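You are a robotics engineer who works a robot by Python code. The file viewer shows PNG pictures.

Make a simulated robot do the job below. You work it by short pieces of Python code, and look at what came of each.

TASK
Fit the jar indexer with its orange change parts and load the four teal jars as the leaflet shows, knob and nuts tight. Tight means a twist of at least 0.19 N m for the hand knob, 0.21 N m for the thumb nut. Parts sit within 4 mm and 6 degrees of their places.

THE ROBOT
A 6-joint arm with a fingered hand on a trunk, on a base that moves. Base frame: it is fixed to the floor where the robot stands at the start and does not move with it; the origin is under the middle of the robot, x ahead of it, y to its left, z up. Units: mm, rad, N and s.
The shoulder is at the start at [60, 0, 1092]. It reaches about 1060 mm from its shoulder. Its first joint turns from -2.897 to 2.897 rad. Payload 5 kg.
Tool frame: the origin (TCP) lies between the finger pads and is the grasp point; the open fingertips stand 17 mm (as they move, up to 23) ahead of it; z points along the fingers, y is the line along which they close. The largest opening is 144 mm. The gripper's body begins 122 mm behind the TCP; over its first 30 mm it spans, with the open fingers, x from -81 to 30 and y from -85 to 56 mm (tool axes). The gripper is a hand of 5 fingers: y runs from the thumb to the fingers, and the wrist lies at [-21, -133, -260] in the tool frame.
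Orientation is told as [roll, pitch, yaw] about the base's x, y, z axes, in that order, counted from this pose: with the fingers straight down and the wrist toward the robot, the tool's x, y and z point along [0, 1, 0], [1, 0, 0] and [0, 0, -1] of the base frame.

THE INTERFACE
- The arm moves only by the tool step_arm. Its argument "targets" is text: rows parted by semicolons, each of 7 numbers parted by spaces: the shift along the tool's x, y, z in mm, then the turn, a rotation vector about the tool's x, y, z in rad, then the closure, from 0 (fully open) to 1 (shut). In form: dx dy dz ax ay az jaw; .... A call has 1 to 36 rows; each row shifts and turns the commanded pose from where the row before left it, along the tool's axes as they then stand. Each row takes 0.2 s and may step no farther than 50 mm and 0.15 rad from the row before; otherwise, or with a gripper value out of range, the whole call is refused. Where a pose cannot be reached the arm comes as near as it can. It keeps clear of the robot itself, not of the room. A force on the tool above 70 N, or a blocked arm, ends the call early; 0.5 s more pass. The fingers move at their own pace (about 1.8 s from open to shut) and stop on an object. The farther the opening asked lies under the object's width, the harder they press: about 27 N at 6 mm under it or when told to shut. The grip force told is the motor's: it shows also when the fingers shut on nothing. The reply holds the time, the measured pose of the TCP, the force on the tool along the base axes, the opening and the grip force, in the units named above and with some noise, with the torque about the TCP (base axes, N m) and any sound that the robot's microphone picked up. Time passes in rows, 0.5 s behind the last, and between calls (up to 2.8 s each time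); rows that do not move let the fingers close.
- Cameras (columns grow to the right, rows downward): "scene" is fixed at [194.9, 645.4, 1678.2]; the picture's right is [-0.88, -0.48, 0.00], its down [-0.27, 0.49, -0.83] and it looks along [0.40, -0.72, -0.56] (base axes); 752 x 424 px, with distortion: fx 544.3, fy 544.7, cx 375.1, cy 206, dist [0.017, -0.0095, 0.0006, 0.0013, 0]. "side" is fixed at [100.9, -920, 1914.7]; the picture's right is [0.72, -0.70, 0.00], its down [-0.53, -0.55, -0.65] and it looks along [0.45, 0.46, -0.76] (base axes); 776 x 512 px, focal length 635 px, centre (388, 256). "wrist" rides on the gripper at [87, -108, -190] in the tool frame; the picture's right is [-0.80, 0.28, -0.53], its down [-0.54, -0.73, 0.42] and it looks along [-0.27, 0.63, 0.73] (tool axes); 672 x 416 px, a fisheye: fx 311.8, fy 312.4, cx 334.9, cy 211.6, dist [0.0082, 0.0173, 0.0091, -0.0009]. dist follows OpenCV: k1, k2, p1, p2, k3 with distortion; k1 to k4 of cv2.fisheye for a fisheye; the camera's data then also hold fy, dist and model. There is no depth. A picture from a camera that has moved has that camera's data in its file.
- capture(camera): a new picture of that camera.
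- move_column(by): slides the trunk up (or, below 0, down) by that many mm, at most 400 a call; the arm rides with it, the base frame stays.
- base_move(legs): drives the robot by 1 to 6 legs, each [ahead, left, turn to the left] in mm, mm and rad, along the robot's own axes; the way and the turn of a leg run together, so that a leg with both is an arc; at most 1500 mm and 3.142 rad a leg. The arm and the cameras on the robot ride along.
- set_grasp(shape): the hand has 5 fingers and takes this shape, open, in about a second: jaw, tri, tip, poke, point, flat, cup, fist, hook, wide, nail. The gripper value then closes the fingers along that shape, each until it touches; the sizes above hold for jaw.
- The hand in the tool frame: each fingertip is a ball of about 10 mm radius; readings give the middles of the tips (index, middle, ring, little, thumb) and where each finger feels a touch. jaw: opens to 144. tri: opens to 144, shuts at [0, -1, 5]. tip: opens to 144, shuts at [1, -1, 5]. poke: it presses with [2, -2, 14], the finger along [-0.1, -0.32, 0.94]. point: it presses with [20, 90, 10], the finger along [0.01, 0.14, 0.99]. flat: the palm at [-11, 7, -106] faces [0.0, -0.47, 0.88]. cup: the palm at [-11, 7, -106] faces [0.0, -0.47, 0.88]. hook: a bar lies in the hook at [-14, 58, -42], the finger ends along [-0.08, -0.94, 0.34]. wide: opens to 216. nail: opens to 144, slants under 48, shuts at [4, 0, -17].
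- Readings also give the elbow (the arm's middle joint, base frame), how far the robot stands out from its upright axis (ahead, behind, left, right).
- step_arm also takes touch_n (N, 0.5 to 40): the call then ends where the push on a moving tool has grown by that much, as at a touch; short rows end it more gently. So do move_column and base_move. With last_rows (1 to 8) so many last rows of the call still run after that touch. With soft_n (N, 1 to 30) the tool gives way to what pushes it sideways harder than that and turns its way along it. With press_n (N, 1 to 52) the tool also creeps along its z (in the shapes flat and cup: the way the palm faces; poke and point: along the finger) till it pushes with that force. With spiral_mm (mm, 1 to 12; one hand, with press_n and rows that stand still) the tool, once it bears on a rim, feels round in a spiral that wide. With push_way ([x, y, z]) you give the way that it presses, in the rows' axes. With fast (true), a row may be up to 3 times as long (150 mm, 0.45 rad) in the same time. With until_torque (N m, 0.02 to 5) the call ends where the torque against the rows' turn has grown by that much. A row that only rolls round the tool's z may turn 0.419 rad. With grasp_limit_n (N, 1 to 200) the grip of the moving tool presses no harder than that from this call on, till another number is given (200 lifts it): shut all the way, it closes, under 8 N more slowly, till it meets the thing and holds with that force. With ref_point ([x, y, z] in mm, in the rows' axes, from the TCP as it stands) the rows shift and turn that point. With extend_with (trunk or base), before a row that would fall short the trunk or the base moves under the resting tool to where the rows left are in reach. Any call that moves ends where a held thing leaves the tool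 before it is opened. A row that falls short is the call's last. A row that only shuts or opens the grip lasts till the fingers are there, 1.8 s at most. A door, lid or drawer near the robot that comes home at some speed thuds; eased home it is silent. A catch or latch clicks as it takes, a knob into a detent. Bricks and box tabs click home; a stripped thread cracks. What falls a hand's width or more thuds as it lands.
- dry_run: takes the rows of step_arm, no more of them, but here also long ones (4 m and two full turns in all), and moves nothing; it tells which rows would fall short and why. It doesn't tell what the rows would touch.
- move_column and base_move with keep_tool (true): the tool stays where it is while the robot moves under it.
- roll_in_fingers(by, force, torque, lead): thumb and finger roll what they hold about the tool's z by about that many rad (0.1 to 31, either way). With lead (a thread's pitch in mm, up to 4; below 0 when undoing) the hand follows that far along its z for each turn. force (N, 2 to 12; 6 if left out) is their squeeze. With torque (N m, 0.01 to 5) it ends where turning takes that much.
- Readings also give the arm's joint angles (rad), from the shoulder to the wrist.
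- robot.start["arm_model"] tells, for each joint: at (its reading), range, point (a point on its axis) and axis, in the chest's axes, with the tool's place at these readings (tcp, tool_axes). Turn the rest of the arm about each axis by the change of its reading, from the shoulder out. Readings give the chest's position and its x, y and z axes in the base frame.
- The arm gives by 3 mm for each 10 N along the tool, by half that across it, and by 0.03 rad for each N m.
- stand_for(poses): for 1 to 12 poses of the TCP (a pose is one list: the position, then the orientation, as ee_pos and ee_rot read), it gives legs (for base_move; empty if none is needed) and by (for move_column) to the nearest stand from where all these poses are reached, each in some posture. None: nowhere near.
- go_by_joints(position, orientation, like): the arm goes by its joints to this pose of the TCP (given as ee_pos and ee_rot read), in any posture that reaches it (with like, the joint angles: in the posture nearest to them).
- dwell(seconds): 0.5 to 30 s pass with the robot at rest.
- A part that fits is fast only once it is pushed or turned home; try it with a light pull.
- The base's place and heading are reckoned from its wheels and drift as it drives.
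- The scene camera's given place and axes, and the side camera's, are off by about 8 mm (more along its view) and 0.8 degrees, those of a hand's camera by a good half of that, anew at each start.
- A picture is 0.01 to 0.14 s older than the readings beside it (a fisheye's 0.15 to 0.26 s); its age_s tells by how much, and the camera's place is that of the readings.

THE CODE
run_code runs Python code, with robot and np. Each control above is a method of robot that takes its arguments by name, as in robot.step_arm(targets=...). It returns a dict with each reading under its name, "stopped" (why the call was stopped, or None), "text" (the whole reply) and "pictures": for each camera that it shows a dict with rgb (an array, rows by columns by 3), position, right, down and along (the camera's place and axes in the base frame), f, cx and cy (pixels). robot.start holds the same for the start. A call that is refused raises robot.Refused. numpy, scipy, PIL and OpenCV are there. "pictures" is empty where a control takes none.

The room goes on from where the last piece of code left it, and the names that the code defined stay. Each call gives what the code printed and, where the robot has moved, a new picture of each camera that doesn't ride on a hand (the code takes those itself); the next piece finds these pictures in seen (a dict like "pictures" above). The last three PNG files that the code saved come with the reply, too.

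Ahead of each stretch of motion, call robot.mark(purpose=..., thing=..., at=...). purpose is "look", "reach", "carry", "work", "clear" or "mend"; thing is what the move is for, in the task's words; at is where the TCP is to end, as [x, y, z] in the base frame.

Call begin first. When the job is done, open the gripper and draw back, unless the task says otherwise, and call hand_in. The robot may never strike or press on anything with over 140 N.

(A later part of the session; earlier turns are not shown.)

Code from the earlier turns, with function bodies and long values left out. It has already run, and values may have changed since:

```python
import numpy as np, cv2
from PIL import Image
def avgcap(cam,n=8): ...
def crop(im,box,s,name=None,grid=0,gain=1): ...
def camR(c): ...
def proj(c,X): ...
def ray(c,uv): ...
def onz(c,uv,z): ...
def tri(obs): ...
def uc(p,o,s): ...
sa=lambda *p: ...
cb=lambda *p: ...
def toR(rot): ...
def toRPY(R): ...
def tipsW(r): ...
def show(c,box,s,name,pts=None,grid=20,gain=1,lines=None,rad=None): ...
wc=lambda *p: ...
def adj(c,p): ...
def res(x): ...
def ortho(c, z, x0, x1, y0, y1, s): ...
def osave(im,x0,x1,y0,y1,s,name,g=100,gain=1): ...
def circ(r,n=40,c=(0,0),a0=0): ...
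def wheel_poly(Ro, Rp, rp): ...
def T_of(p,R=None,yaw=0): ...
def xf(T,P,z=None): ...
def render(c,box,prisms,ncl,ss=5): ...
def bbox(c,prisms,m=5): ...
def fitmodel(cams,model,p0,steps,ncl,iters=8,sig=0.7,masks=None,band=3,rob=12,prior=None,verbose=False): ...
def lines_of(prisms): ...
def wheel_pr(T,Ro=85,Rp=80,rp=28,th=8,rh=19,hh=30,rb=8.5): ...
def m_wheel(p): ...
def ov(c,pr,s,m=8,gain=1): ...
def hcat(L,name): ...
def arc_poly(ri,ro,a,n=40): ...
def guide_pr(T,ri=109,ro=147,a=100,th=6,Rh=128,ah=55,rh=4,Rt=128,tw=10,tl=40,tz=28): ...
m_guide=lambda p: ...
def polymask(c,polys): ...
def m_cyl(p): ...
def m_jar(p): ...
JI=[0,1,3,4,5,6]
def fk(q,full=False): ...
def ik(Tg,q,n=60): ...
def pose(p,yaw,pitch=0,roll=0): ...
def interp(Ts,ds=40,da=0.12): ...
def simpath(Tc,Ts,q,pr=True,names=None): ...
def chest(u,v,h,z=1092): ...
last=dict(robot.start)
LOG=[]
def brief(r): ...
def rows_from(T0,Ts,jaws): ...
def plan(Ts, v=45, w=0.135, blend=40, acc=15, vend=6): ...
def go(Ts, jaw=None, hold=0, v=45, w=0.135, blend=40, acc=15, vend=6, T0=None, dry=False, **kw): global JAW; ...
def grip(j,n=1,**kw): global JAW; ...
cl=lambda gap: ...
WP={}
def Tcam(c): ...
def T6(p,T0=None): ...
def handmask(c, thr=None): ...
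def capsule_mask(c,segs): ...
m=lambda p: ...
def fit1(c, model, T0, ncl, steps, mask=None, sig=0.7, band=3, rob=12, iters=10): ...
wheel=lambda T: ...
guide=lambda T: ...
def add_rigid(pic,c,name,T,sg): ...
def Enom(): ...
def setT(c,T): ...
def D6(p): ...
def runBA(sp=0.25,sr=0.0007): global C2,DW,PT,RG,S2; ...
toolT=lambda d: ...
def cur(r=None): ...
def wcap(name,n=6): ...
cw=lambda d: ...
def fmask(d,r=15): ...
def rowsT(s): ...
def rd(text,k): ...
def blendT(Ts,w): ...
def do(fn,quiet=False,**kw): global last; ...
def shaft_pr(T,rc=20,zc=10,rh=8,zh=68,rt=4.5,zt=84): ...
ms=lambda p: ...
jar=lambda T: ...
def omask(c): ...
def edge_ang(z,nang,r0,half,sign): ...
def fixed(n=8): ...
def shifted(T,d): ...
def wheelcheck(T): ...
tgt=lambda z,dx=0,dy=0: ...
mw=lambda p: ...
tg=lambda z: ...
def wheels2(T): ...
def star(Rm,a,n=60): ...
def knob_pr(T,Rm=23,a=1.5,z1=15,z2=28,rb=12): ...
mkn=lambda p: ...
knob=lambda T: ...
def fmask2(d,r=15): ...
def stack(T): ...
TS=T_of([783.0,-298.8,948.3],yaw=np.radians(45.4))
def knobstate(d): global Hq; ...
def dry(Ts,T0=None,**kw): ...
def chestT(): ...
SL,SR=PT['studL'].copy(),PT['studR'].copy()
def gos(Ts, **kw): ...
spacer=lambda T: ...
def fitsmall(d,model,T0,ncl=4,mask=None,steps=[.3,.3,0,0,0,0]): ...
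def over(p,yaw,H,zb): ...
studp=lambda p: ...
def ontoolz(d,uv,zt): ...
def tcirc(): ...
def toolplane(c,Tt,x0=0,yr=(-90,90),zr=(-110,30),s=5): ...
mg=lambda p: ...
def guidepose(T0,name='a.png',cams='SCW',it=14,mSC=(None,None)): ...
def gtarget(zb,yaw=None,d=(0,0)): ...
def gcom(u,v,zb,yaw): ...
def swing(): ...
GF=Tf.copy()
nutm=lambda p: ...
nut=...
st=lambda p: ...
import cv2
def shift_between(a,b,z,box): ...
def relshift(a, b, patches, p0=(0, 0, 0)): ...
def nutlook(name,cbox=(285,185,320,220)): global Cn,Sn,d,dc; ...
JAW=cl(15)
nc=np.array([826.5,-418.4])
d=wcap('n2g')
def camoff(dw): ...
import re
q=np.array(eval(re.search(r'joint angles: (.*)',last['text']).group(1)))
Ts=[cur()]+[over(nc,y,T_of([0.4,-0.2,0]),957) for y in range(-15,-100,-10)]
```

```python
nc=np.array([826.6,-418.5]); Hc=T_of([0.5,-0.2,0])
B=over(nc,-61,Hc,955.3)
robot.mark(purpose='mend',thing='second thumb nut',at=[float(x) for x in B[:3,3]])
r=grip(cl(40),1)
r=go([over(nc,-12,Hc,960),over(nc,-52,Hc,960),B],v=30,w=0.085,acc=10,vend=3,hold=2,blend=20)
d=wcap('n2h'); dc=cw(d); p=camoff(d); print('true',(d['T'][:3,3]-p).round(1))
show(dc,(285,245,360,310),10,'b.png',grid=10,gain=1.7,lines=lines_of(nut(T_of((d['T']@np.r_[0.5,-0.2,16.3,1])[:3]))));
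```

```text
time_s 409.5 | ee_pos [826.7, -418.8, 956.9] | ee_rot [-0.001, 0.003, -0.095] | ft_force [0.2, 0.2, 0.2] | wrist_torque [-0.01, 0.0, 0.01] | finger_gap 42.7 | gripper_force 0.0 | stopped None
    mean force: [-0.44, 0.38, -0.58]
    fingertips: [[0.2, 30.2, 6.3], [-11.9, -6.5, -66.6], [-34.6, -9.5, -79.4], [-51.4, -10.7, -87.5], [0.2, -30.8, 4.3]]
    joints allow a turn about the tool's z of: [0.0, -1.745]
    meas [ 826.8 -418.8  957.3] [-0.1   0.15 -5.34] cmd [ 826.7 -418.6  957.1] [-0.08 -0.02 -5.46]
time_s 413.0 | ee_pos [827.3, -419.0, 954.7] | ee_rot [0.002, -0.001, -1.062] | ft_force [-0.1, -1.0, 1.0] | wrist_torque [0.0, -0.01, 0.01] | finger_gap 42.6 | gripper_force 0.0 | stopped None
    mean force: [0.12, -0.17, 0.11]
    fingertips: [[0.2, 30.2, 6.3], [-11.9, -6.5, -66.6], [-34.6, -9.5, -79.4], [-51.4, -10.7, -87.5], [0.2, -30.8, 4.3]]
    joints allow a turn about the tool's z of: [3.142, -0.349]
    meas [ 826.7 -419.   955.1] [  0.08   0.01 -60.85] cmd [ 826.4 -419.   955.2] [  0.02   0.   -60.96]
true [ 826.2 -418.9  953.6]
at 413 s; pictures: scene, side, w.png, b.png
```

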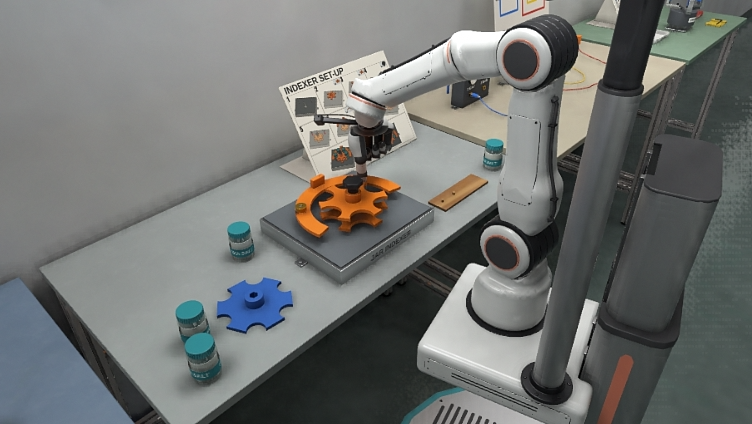

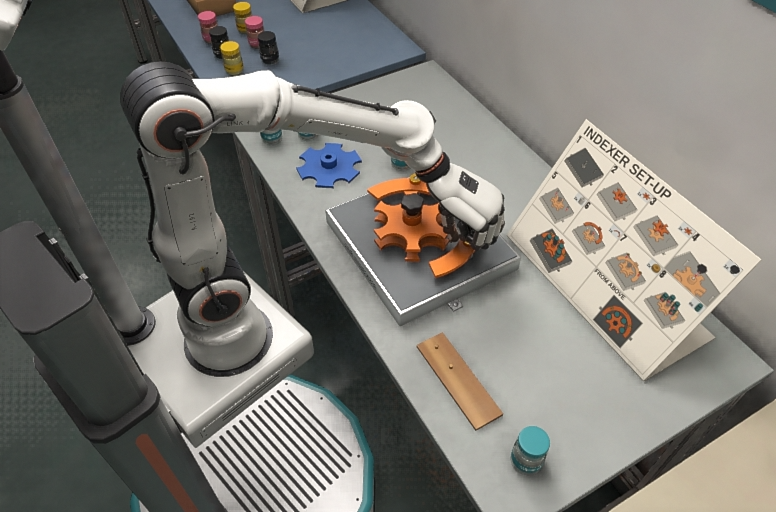

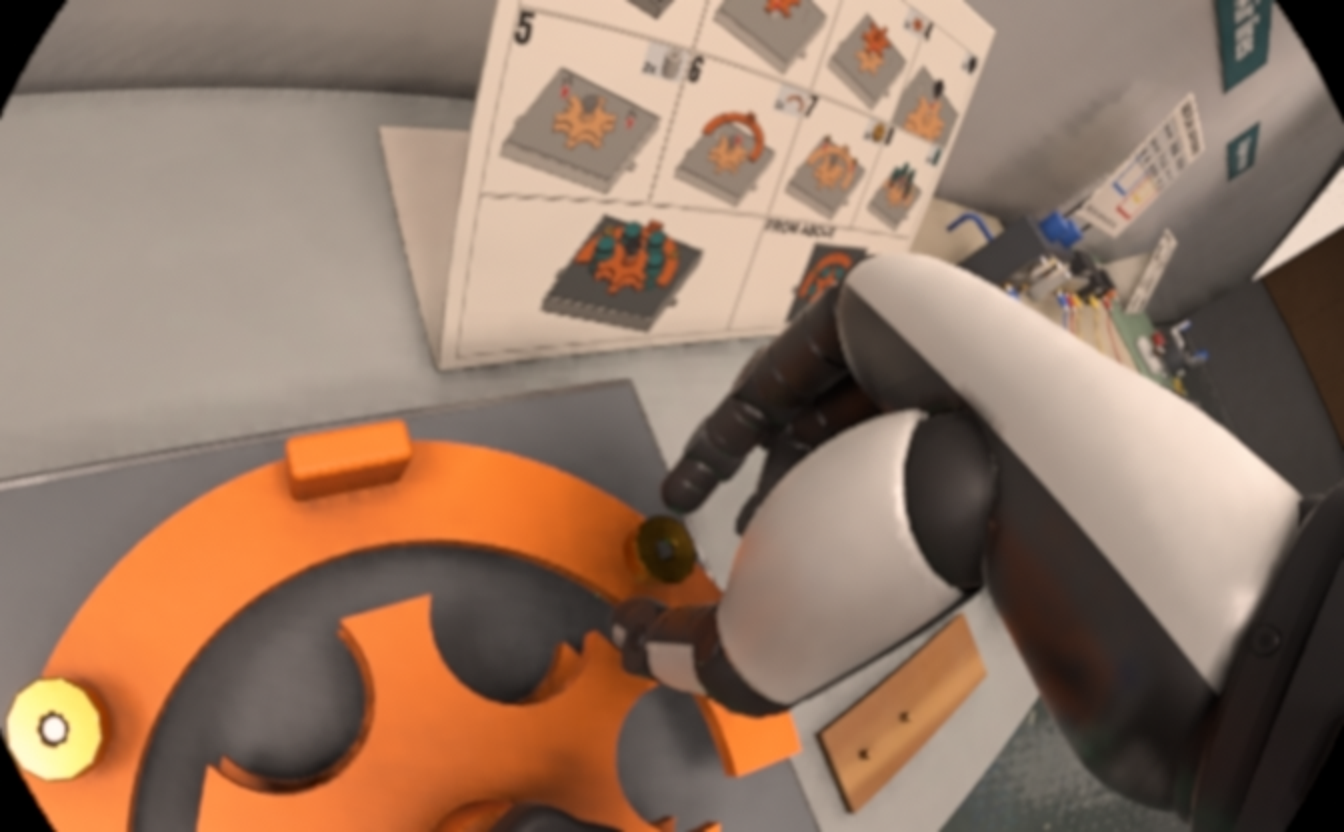

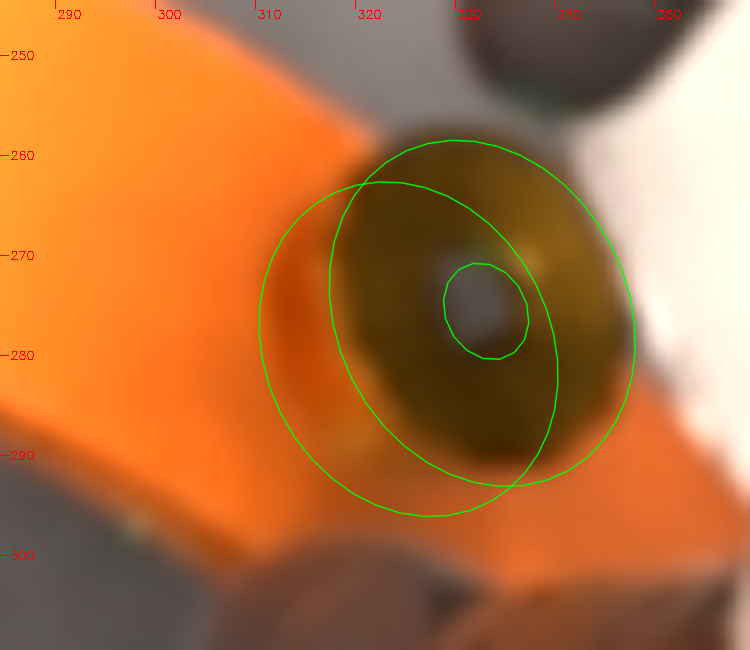

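```python
robot.mark(purpose='work',thing='second thumb nut',at=[float(x) for x in cur()[:3,3]])
r=grip(cl(15),4,grasp_limit_n=200)
c,_=tcirc(); print(c); tz=r['wrist_torque'][2]
if abs(c[0])<2.5 and c[2]<9 and r['finger_gap']<27:
    r=do('step_arm',targets='; '.join(['0 0 0 0 0 0.015 %.4f'%JAW]*32),until_torque=0.31-min(0.05,tz),ref_point=[float(c[0]),float(c[1]),0])
```

```text
time_s 414.9 | ee_pos [822.5, -422.0, 955.3] | ee_rot [0.0, -0.001, -1.073] | ft_force [-7.3, -6.7, 0.0] | wrist_torque [-0.13, -0.03, -0.04] | finger_gap 17.5 | gripper_force 19.0 | stopped None
    mean force: [-3.59, -3.24, 1.01]
    fingertips: [[0.9, 15.4, 3.7], [-12.0, -4.1, -82.9], [-35.2, -6.3, -93.5], [-52.4, -7.8, -100.3], [-5.0, -16.9, 2.0]]
    touch: [[2.3, 11.9, 4.0], -, -, -, [-3.5, -11.9, 2.6]]
    joints allow a turn about the tool's z of: [3.142, -0.349]
    meas [ 822.6 -421.8  955.6] [ -0.07  -0.05 -61.33] cmd [ 825.4 -419.7  955.3] [ -0.    -0.01 -61.06]
[-0.6  0.   3.3]
time_s 422.5 | ee_pos [826.8, -420.2, 957.7] | ee_rot [0.004, -0.001, -1.547] | ft_force [-0.3, -0.2, 3.5] | wrist_torque [0.15, 0.11, 0.05] | finger_gap 15.5 | gripper_force 1.0 | stopped None
    fingertips: [[1.4, 17.1, 6.0], [-12.5, -4.9, -68.0], [-35.0, -9.9, -79.5], [-51.5, -12.9, -88.5], [-0.7, -21.0, 6.0]]
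    touch: [[0.5, 12.2, 5.8], -, -, -, [0.1, -13.8, 5.3]]
    joints allow a turn about the tool's z of: [2.793, -0.873]
    meas [ 826.1 -420.6  957.2] [  0.23  -0.08 -88.63] cmd [ 825.6 -419.9  955.8] [  0.06  -0.03 -88.58]
at 423 s; pictures: scene, side
```

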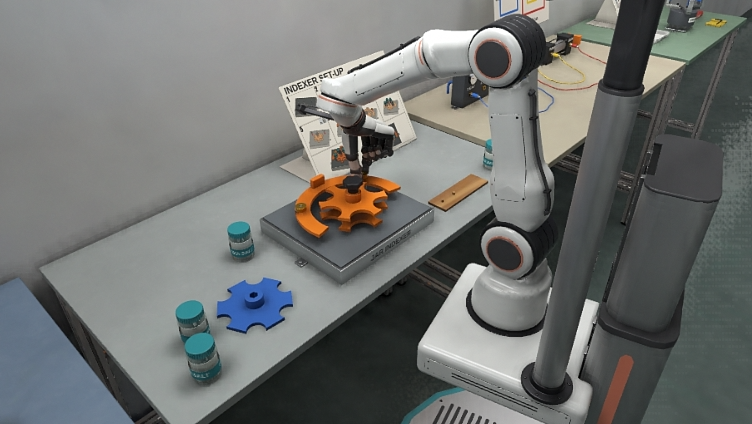

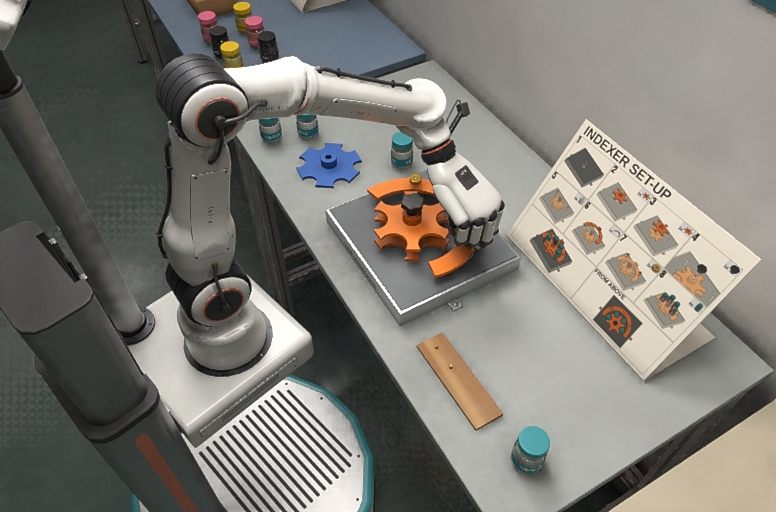

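```python
d=wcap('n2i'); dc=cw(d); Sn,Cn=fixed()
hcat([show(dc,(285,235,375,320),8,None,grid=10,gain=2.2),show(Sn,(440,205,500,265),11,None,grid=10,gain=1.5)],'b.png')
for i,(fn,kw,t) in enumerate(LOG):
    if 'shape: tri' in t and 'touch' in t:
        L=t.split('\n'); print(i,{k:(v if k!='targets' else v[-8:]) for k,v in kw.items()},' | '.join(l for l in L if any(l.startswith(s) for s in('finger_gap','gripper_force','fingertips','touch','ft_force'))))
```

```text
7 {'targets': '0 0.8056'} ft_force: [0.5, 0.7, 2.0] | finger_gap: 34.4 | gripper_force: 26.9 | fingertips: [[11.8, 26.4, 5.3], [-12.6, 25.6, 4.8], [-35.0, -9.3, -88.6], [-50.4, -8.8, -96.4], [0.4, -24.6, 3.1]] | touch: [[9.1, 20.2, 4.7], [-9.4, 19.8, 5.5], -, -, [1.2, -17.8, 3.7]]
8 {'targets': '0 0.8056'} ft_force: [-0.2, 0.2, -1.3] | finger_gap: 34.6 | gripper_force: 26.8 | fingertips: [[13.7, 25.8, 5.1], [-12.6, 25.6, 4.8], [-35.6, -7.5, -93.5], [-52.6, -9.0, -99.2], [0.4, -24.6, 3.1]] | touch: [[9.6, 20.2, 4.5], [-8.9, 19.8, 4.9], -, -, [0.2, -17.9, 4.0]]
9 {'targets': '0 0.8056'} ft_force: [0.1, -0.4, -0.6] | finger_gap: 34.6 | gripper_force: 26.7 | fingertips: [[13.7, 25.8, 5.1], [-12.6, 25.6, 4.8], [-35.6, -7.5, -93.5], [-52.6, -9.0, -99.2], [0.4, -24.6, 3.1]] | touch: [[8.4, 20.0, 5.2], [-9.1, 20.5, 5.0], -, -, [0.4, -17.7, 3.8]]
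10 {'targets': '0 0.8056', 'touch_n': 8} ft_force: [-1.2, -1.0, 2.0] | finger_gap: 34.4 | gripper_force: 26.8 | fingertips: [[11.8, 26.4, 5.1], [-13.1, 26.2, 4.1], [-35.6, -7.5, -93.5], [-52.6, -9.0, -99.2], [0.2, -26.4, 3.1]] | touch: [[8.5, 20.4, 4.6], [-9.4, 19.8, 3.4], -, -, [1.1, -18.3, 4.3]]
11 {'targets': '0 0.5556'} ft_force: [-0.9, 0.0, 0.5] | finger_gap: 64.2 | gripper_force: 0.0 | fingertips: [[12.8, 40.4, 4.7], [-12.0, 41.3, 5.0], [-34.4, -10.1, -79.6], [-52.3, -12.2, -89.7], [-0.2, -43.6, 4.1]] | touch: [[17.8, 41.8, 17.0], -, -, -, -]
14 {'targets': '0 0.8056'} ft_force: [-0.5, 0.4, 0.0] | finger_gap: 32.3 | gripper_force: 23.9 | fingertips: [[13.3, 23.0, 5.6], [-12.9, 23.7, 4.3], [-35.2, -8.9, -89.3], [-51.9, -10.3, -96.2], [1.2, -27.8, 3.2]] | touch: [[9.9, 16.9, 4.9], [-9.8, 17.2, 4.5], -, -, [0.4, -20.8, 2.5]]
15 {'targets': '0 0.8056'} ft_force: [0.5, 0.7, -0.5] | finger_gap: 31.9 | gripper_force: 18.0 | fingertips: [[13.1, 22.1, 6.0], [-12.9, 23.7, 4.3], [-36.8, -5.8, -93.1], [-53.1, -7.4, -99.7], [-0.7, -27.8, 3.2]] | touch: [[7.9, 16.9, 5.8], [-10.4, 16.4, 5.4], -, -, [-0.3, -20.6, 4.5]]
16 {'targets': '0 0.8056', 'touch_n': 8} ft_force: [-0.9, -1.0, 1.4] | finger_gap: 30.7 | gripper_force: 19.2 | fingertips: [[11.1, 23.3, 5.9], [-12.2, 24.1, 4.8], [-36.8, -5.8, -93.1], [-53.1, -7.4, -99.7], [0.2, -29.5, 4.7]] | touch: [[7.6, 17.3, 6.0], [-8.5, 16.8, 5.8], -, -, [0.3, -21.4, 3.4]]
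31 {'targets': '0 0.7639'} ft_force: [0.0, 0.6, -0.4] | finger_gap: 36.7 | gripper_force: 19.0 | fingertips: [[13.5, 27.2, 5.1], [-12.8, 29.0, 4.6], [-35.8, -9.5, -88.8], [-50.6, -9.8, -97.2], [0.3, -28.9, 4.0]] | touch: [[9.7, 21.8, 6.4], [-9.6, 22.9, 5.9], -, -, [-0.6, -20.8, 5.6]]
32 {'targets': '5 0.7639', 'until_torque': 0.3, 'ref_point': [0, 0.7, 0]} ft_force: [1.0, 0.2, -0.6] | finger_gap: 37.2 | gripper_force: 14.6 | fingertips: [[13.5, 27.2, 5.1], [-12.6, 29.6, 5.0], [-36.1, -5.9, -92.9], [-52.8, -7.9, -100.0], [-1.6, -30.9, 3.7]] | touch: [[8.7, 20.6, 5.2], [-9.9, 23.1, 5.8], -, -, [-1.2, -20.9, 5.0]]
37 {'targets': '0 0.9722', 'grasp_limit_n': 12} ft_force: [0.4, -0.2, -0.1] | finger_gap: 13.6 | gripper_force: 8.2 | fingertips: [[12.4, 14.6, 5.1], [-12.9, 17.3, 5.4], [-35.1, -9.2, -88.0], [-50.6, -9.0, -96.1], [0.0, -18.3, 3.5]] | touch: [[6.3, 8.4, 4.7], [-10.0, 9.7, 4.7], -, -, [-2.9, -9.1, 3.7]]
38 {'targets': '0 1.0000'} ft_force: [-0.5, 0.7, 0.0] | finger_gap: 12.9 | gripper_force: 8.8 | fingertips: [[11.8, 13.0, 5.0], [-12.9, 17.3, 5.4], [-35.7, -5.1, -92.7], [-51.9, -7.9, -101.0], [0.0, -18.3, 3.5]] | touch: [[5.4, 8.3, 5.5], [-10.1, 9.5, 5.4], -, -, [-3.4, -10.3, 3.6]]
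39 {'targets': '0 1.0000', 'touch_n': 3.5} ft_force: [0.8, -0.3, -0.3] | finger_gap: 14.2 | gripper_force: 10.2 | fingertips: [[11.8, 13.0, 5.0], [-11.4, 16.5, 4.8], [-35.7, -5.1, -92.7], [-51.9, -7.9, -101.0], [0.0, -18.3, 3.5]] | touch: [[4.8, 8.3, 5.1], [-9.8, 9.5, 4.7], -, -, [-3.0, -10.4, 3.8]]
43 {'targets': '0 1.0000'} ft_force: [0.5, 0.3, -0.2] | finger_gap: 14.2 | gripper_force: 8.1 | fingertips: [[11.6, 15.8, 5.5], [-11.8, 17.7, 6.0], [-35.0, -8.9, -89.1], [-51.4, -10.1, -97.3], [0.1, -16.2, 3.4]] | touch: [[4.6, 11.0, 5.3], [-8.6, 10.6, 5.3], -, -, [-2.9, -8.6, 4.3]]
44 {'targets': '0 1.0000'} ft_force: [-0.7, 1.0, -1.0] | finger_gap: 12.3 | gripper_force: 8.5 | fingertips: [[12.3, 14.4, 4.4], [-12.7, 17.8, 6.8], [-35.8, -5.7, -92.7], [-53.3, -8.2, -99.8], [-0.1, -16.1, 3.5]] | touch: [[5.1, 9.4, 4.8], [-9.8, 10.6, 5.7], -, -, [-2.7, -7.9, 4.0]]
45 {'targets': '0 1.0000', 'touch_n': 3.5} ft_force: [-0.3, -0.4, 1.3] | finger_gap: 14.1 | gripper_force: 9.9 | fingertips: [[12.3, 14.4, 4.4], [-13.0, 18.6, 6.5], [-35.8, -5.7, -92.7], [-53.3, -8.2, -99.8], [-0.1, -16.1, 3.5]] | touch: [[5.2, 10.2, 4.9], [-8.8, 10.6, 5.4], -, -, [-2.0, -8.1, 3.6]]
48 {'targets': '0 0.8056', 'touch_n': 4} ft_force: [0.6, 0.3, 1.0] | finger_gap: 28.5 | gripper_force: 0.1 | fingertips: [[11.6, 24.0, 5.8], [-12.5, 25.7, 6.0], [-36.0, -9.7, -79.3], [-50.4, -12.0, -88.1], [-0.4, -24.5, 4.4]] | touch: [-, -, -, -, [-0.6, -38.9, -6.6]]
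49 {'targets': ' 0 0 0 1'} ft_force: [0.1, 0.1, 3.6] | finger_gap: 17.7 | gripper_force: 26.7 | fingertips: [[11.9, 16.6, 5.6], [-12.3, 16.6, 4.8], [-35.3, -8.3, -92.0], [-51.8, -7.8, -99.5], [0.9, -12.7, 2.3]] | touch: [[12.3, 9.4, 4.8], [-13.1, 9.4, 4.4], -, -, [0.8, -5.0, 1.9]]
50 {'targets': '0 1.0000'} ft_force: [-0.7, -0.7, -1.8] | finger_gap: 16.3 | gripper_force: 26.7 | fingertips: [[12.1, 16.7, 5.7], [-12.3, 16.6, 4.8], [-35.2, -5.6, -93.5], [-52.3, -8.0, -100.2], [1.3, -11.9, 2.2]] | touch: [[11.6, 10.3, 3.6], [-13.0, 9.9, 3.7], -, -, [0.9, -4.1, 2.9]]
51 {'by': 176} ft_force: [-0.3, -0.2, -1.2] | finger_gap: 16.9 | gripper_force: 27.3 | fingertips: [[12.2, 16.1, 5.5], [-12.4, 17.3, 4.0], [-35.2, -5.6, -93.5], [-52.3, -8.0, -100.2], [1.3, -11.9, 2.2]] | touch: [[11.7, 9.6, 4.1], [-12.2, 9.8, 3.5], -, -, [0.8, -4.7, 2.6]]
52 {'targets': '0 1.0000'} ft_force: [-0.1, -0.4, -1.6] | finger_gap: 16.5 | gripper_force: 27.0 | fingertips: [[12.2, 16.1, 5.5], [-11.7, 15.6, 3.9], [-35.2, -5.6, -93.5], [-52.3, -8.0, -100.2], [0.5, -13.6, 2.3]] | touch: [[12.1, 9.4, 4.1], [-11.6, 9.1, 3.1], -, -, [1.0, -4.9, 3.4]]
53 {'targets': '0 1.0000'} ft_force: [0.2, 0.6, -1.7] | finger_gap: 16.5 | gripper_force: 27.0 | fingertips: [[12.2, 16.1, 5.5], [-11.7, 15.6, 3.9], [-35.2, -5.6, -93.5], [-52.3, -8.0, -100.2], [0.5, -13.6, 2.3]] | touch: [[11.9, 8.8, 3.9], [-11.6, 8.5, 2.6], -, -, [1.3, -5.0, 3.2]]
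54 {'targets': '0 1.0000', 'touch_n': 4} ft_force: [2.4, -2.4, 1.8] | finger_gap: 16.2 | gripper_force: 26.8 | fingertips: [[11.2, 14.2, 4.2], [-11.9, 15.4, 3.0], [-35.2, -5.6, -93.5], [-52.3, -8.0, -100.2], [1.6, -14.2, 2.9]] | touch: [[11.6, 8.7, 3.9], [-12.0, 8.2, 3.0], -, -, [1.3, -5.3, 3.1]]
at 423 s; pictures: w.png, b.png
```

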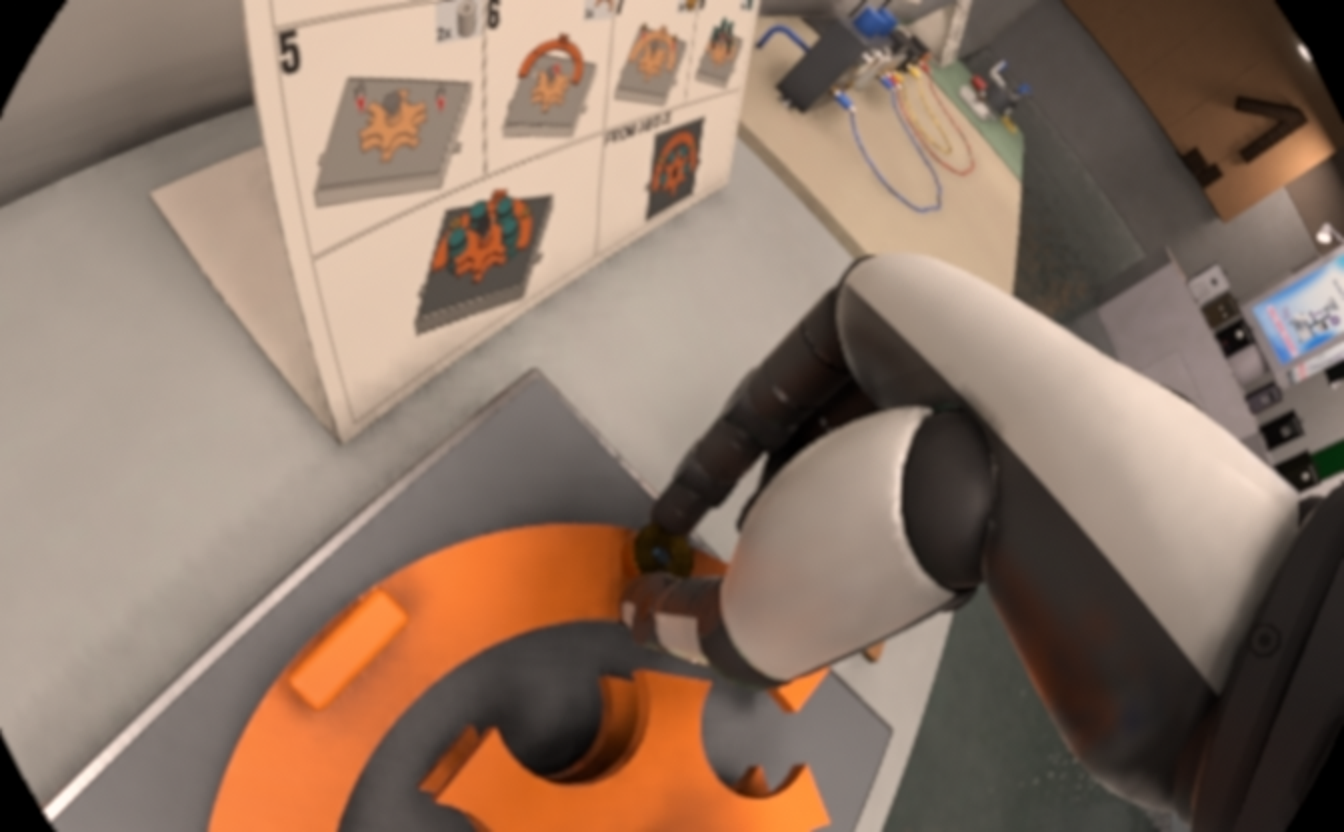

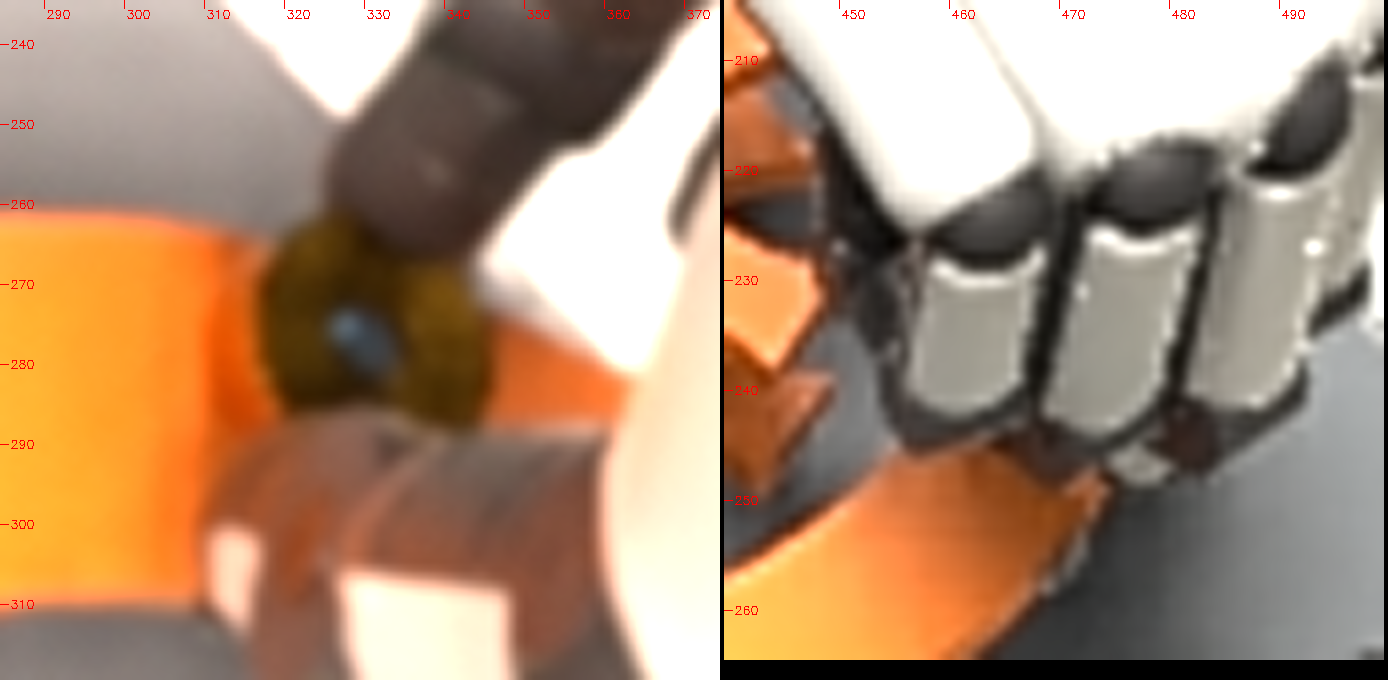

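```python
nc=np.array([826.6,-418.9]); Hc=T_of([0.0,1.3,0])
B=over(nc,-60,Hc,955.9)
robot.mark(purpose='mend',thing='second thumb nut',at=[float(x) for x in B[:3,3]])
r=grip(cl(34),1)
r=go([over(nc,-86,Hc,975),over(nc,-78,Hc,1006)],jaw=cl(50),v=25,acc=10,vend=6)
r=do('set_grasp',shape='tri'); JAW=0.0
r=grip(cl(44),1)
r=go([over(nc,-62,Hc,982),B],jaw=[cl(36),cl(36)],v=14,w=0.08,acc=8,vend=2,hold=2,blend=10)
d=wcap('n2j'); dc=cw(d); p=camoff(d); print('true',(d['T'][:3,3]-p).round(1))
show(dc,(285,235,375,320),9,'b.png',grid=10,gain=1.9,lines=lines_of(nut(T_of((d['T']@np.r_[0.0,1.3,16.8,1])[:3]))));
```

```text
time_s 424.3 | ee_pos [826.1, -420.6, 955.3] | ee_rot [0.001, -0.002, -1.546] | ft_force [0.4, 0.5, 0.2] | wrist_torque [0.03, -0.01, -0.03] | finger_gap 29.9 | gripper_force 0.0 | stopped None
    mean force: [-0.07, -0.01, 2.65]
    fingertips: [[0.5, 26.5, 6.0], [-13.0, -5.3, -66.9], [-35.5, -10.2, -78.6], [-51.6, -13.2, -87.7], [-0.1, -28.8, 4.5]]
    joints allow a turn about the tool's z of: [2.793, -0.873]
    meas [ 826.3 -420.3  955.5] [  0.01  -0.1  -88.59] cmd [ 825.8 -420.   955.7] [  0.05  -0.04 -88.58]
time_s 425.7 | ee_pos [826.8, -416.6, 1005.5] | ee_rot [-0.001, -0.001, -1.365] | ft_force [-0.2, 0.7, -0.3] | wrist_torque [0.0, 0.0, 0.0] | finger_gap 46.6 | gripper_force 0.0 | stopped None
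    fingertips: [[-0.2, 35.0, 6.7], [-13.0, -5.3, -66.9], [-35.5, -10.2, -78.6], [-51.1, -11.8, -88.0], [-0.1, -35.6, 4.1]]
    joints allow a turn about the tool's z of: [2.967, -0.698]
    meas [ 826.5 -416.5 1005.7] [ -0.09  -0.06 -78.21] cmd [ 826.4 -417.4 1005.9] [ -0.02  -0.01 -78.05]
time_s 426.6 | ee_pos [826.9, -416.6, 1005.1] | ee_rot [-0.001, -0.001, -1.366] | ft_force [-0.8, 0.6, -0.1] | wrist_torque [0.02, -0.03, -0.01] | finger_gap 136.5 | gripper_force 0.1 | stopped None
    fingertips: [[11.3, 80.5, 5.2], [-13.3, 77.7, 6.1], [-35.5, -10.2, -78.6], [-51.1, -11.8, -88.0], [-0.1, -81.2, 3.0]]
    meas [ 826.6 -416.5 1005.3] [ -0.08  -0.06 -78.27] cmd [ 826.4 -417.2 1005.8] [ -0.04  -0.03 -78.11]
time_s 429.1 | ee_pos [826.9, -416.5, 1005.1] | ee_rot [-0.001, -0.001, -1.366] | ft_force [0.6, -0.2, -0.6] | wrist_torque [-0.02, -0.03, 0.0] | finger_gap 44.6 | gripper_force 0.0 | stopped None
    mean force: [0.02, 0.02, 0.24]
    fingertips: [[12.4, 31.1, 5.1], [-13.1, 32.5, 5.7], [-35.1, -10.8, -78.6], [-52.3, -12.8, -87.0], [0.0, -33.4, 4.6]]
    joints allow a turn about the tool's z of: [2.967, -0.698]
    meas [ 826.6 -416.5 1005.4] [ -0.08  -0.06 -78.28] cmd [ 826.5 -417.  1005.7] [ -0.05  -0.03 -78.15]
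time_s 431.1 | ee_pos [826.3, -418.3, 955.5] | ee_rot [-0.003, 0.001, -1.049] | ft_force [0.1, -0.2, -0.6] | wrist_torque [0.0, -0.02, 0.0] | finger_gap 35.2 | gripper_force 0.0 | stopped None
    mean force: [0.02, -0.17, -0.41]
    fingertips: [[11.8, 27.0, 6.2], [-12.9, 27.4, 5.0], [-35.1, -10.8, -78.6], [-52.5, -11.9, -87.8], [0.5, -29.5, 3.8]]
    joints allow a turn about the tool's z of: [3.316, -0.349]
    meas [ 825.6 -418.   955.9] [ -0.11   0.09 -60.09] cmd [ 825.9 -417.8  955.9] [ -0.03   0.02 -60.02]
true [ 825.6 -418.5  954.5]
at 431 s; pictures: scene, side, w.png, b.png
```

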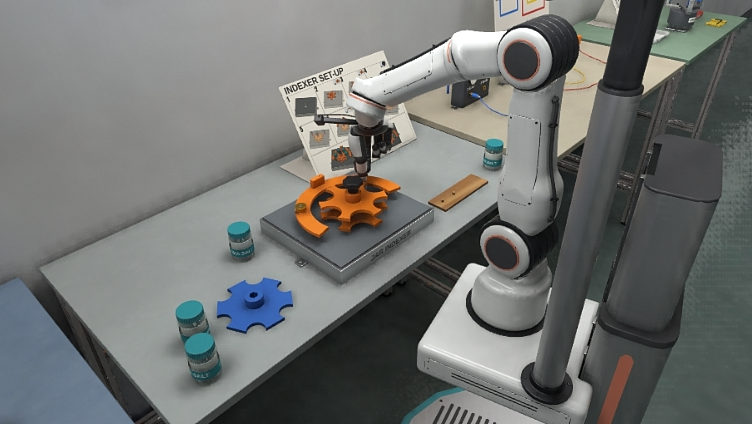

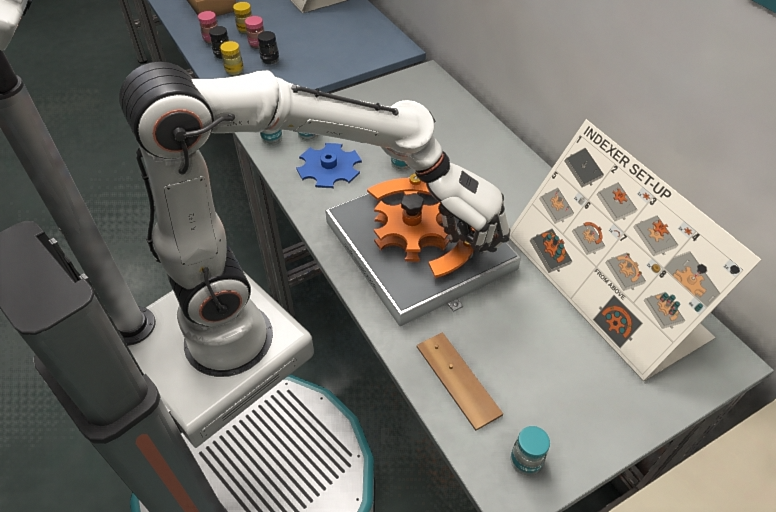

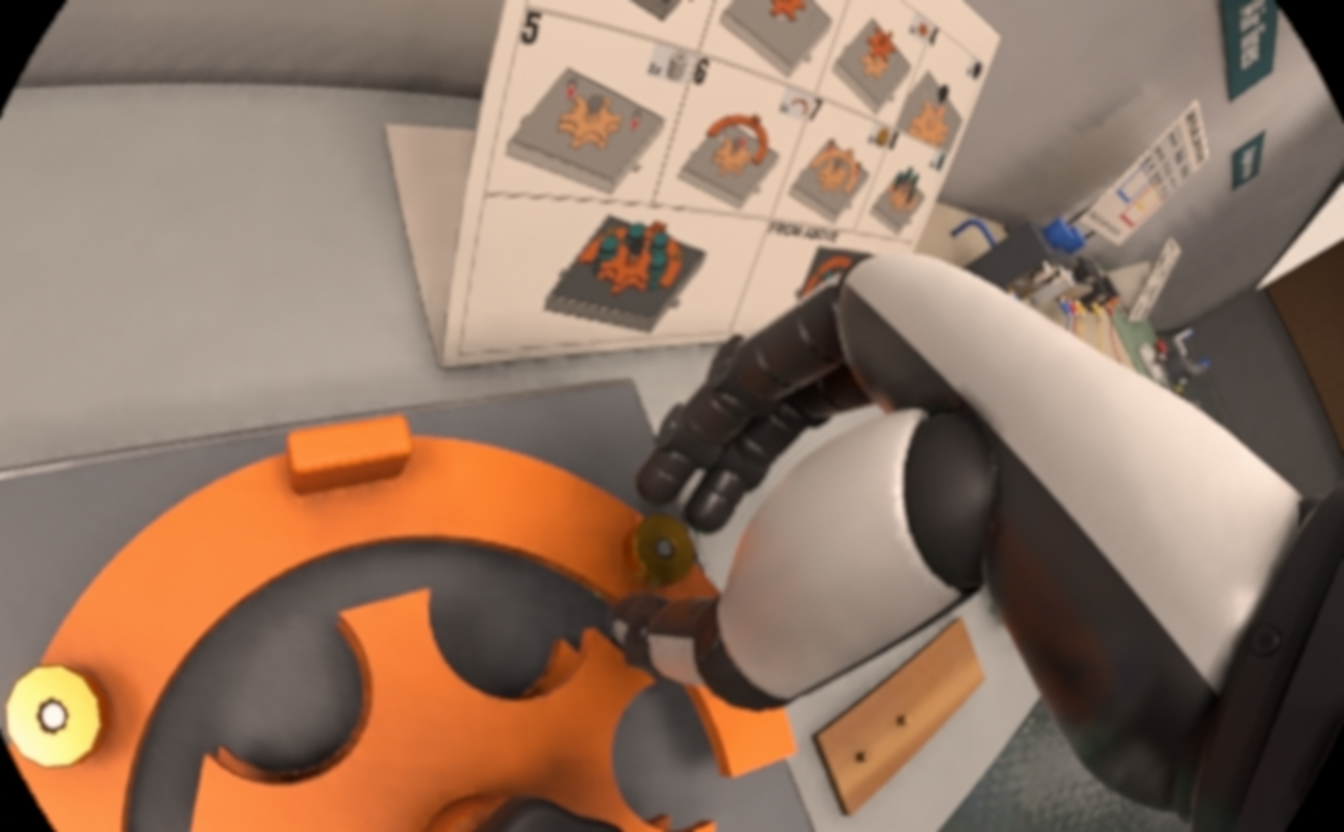

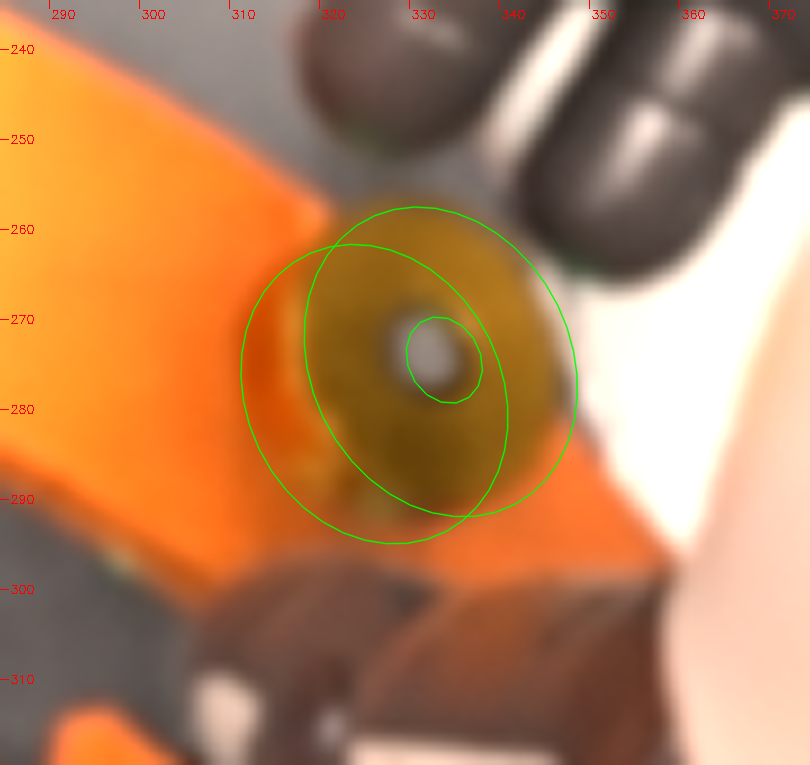

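```python
robot.mark(purpose='work',thing='second thumb nut',at=[float(x) for x in cur()[:3,3]])
JAW=1.0
r=do('step_arm',targets='1.4 0 0 0 0 0 %.4f; 0 0 0 0 0 0 1; 0 0 0 0 0 0 1; 0 0 0 0 0 0 1'%cl(33),grasp_limit_n=200)
print(tcirc())
```

```text
time_s 433.2 | ee_pos [827.3, -416.3, 955.6] | ee_rot [-0.002, -0.001, -1.049] | ft_force [0.1, 2.1, 0.2] | wrist_torque [-0.02, -0.01, -0.04] | finger_gap 19.5 | gripper_force 27.2 | stopped None
    mean force: [0.61, 1.58, -0.14]
    fingertips: [[13.8, 17.7, 4.1], [-12.1, 19.1, 5.1], [-35.1, -9.7, -90.0], [-52.5, -8.7, -97.9], [0.7, -20.3, 3.5]]
    touch: [[7.8, 12.7, 5.2], [-8.6, 13.0, 6.0], -, -, [-0.1, -11.7, 4.4]]
    joints allow a turn about the tool's z of: [3.316, -0.349]
    meas [ 826.6 -416.2  955.9] [ -0.09  -0.03 -60.13] cmd [ 827.  -416.9  955.9] [ -0.04   0.01 -60.05]
(array([-0.59956152,  1.94063672,  5.2       ]), np.float64(13.649781387153508))
at 433 s; pictures: scene, side
```

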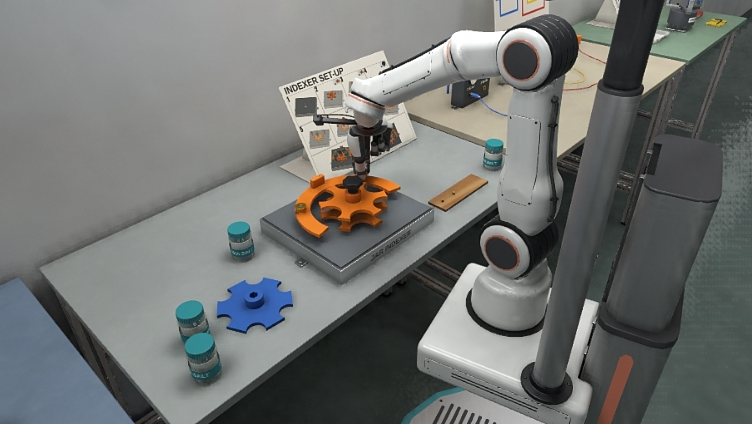

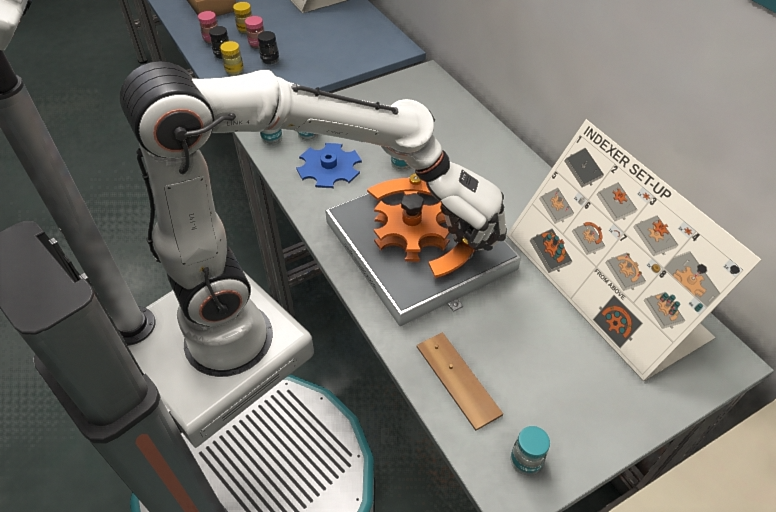

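```python
r=do('step_arm',targets='; '.join(['0 0 0 0 0 0.02 1']*32),until_torque=0.33,ref_point=[-0.6,1.9,0]); print(tcirc())
```

```text
time_s 439.9 | ee_pos [829.6, -416.2, 955.8] | ee_rot [0.004, 0.005, -1.676] | ft_force [3.1, 1.9, 1.8] | wrist_torque [-0.04, -0.03, 0.16] | finger_gap 14.8 | gripper_force 27.2 | stopped None
    fingertips: [[13.0, 12.7, 4.8], [-13.9, 19.3, 5.5], [-35.8, -5.7, -93.2], [-51.9, -7.3, -99.5], [-1.4, -16.4, 3.5]]
    touch: [[9.2, 8.2, 4.8], [-9.3, 15.3, 4.5], -, -, [-1.0, -9.4, 3.7]]
    joints allow a turn about the tool's z of: [2.618, -1.047]
    meas [ 829.2 -416.4  956.2] [  0.18   0.3  -96.08] cmd [ 827.5 -416.8  956. ] [  0.01   0.06 -96.56]
(array([-3.17223758,  3.61459223,  4.33333333]), np.float64(13.194628719293814))
at 440 s; pictures: scene, side
```

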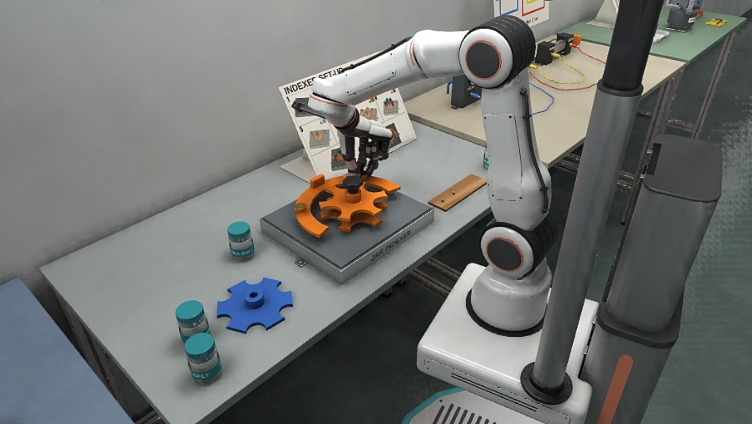

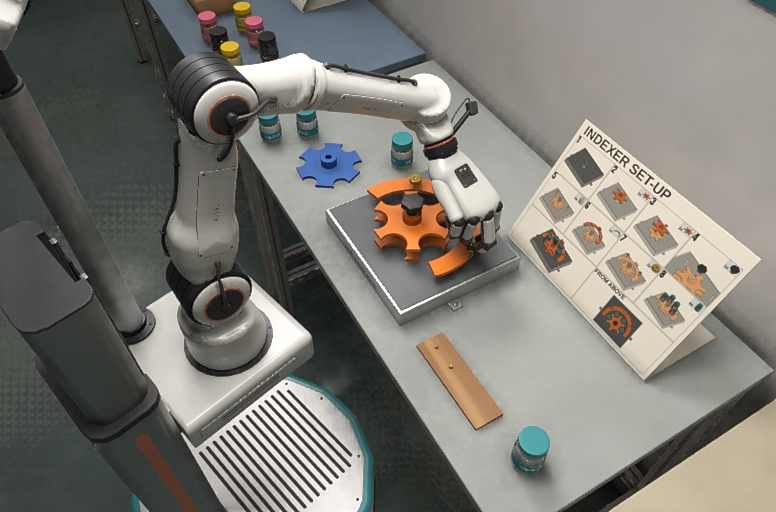

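```python
d=wcap('n2k',16); dc=cw(d)
def rect(dw,ctr,z=953.7,R=20,step=0.1,gain=None):
    c=cw(dw); xs=np.arange(-R,R,step); X,Y=np.meshgrid(xs,-xs); P=np.c_[X.ravel()+ctr[0],Y.ravel()+ctr[1],np.full(X.size,z)]
    uv=proj(c,P).reshape(len(xs),len(xs),2).astype(np.float32); im=cv2.remap(np.asarray(c['rgb'],np.float32),uv[...,0],uv[...,1],cv2.INTER_LANCZOS4)
    g=255*(np.clip(im/ (gain or 200),0,1))**0.6
    return g.astype(np.uint8)
L=[rect(WP[k],nc) for k in('n2e','n2f','n2h')]; L2=[rect(WP[k],nc) for k in('n2i','n2j','n2k')]
Image.fromarray(np.vstack([np.hstack(L),np.hstack(L2)])).save('a.png')
L=[rect(WP[k],SL,gain=255) for k in('n1h','n2g','n2j')]; Image.fromarray(np.hstack(L)).save('b.png')
```

```text
at 440 s; pictures: w.png, a.png, b.png
```

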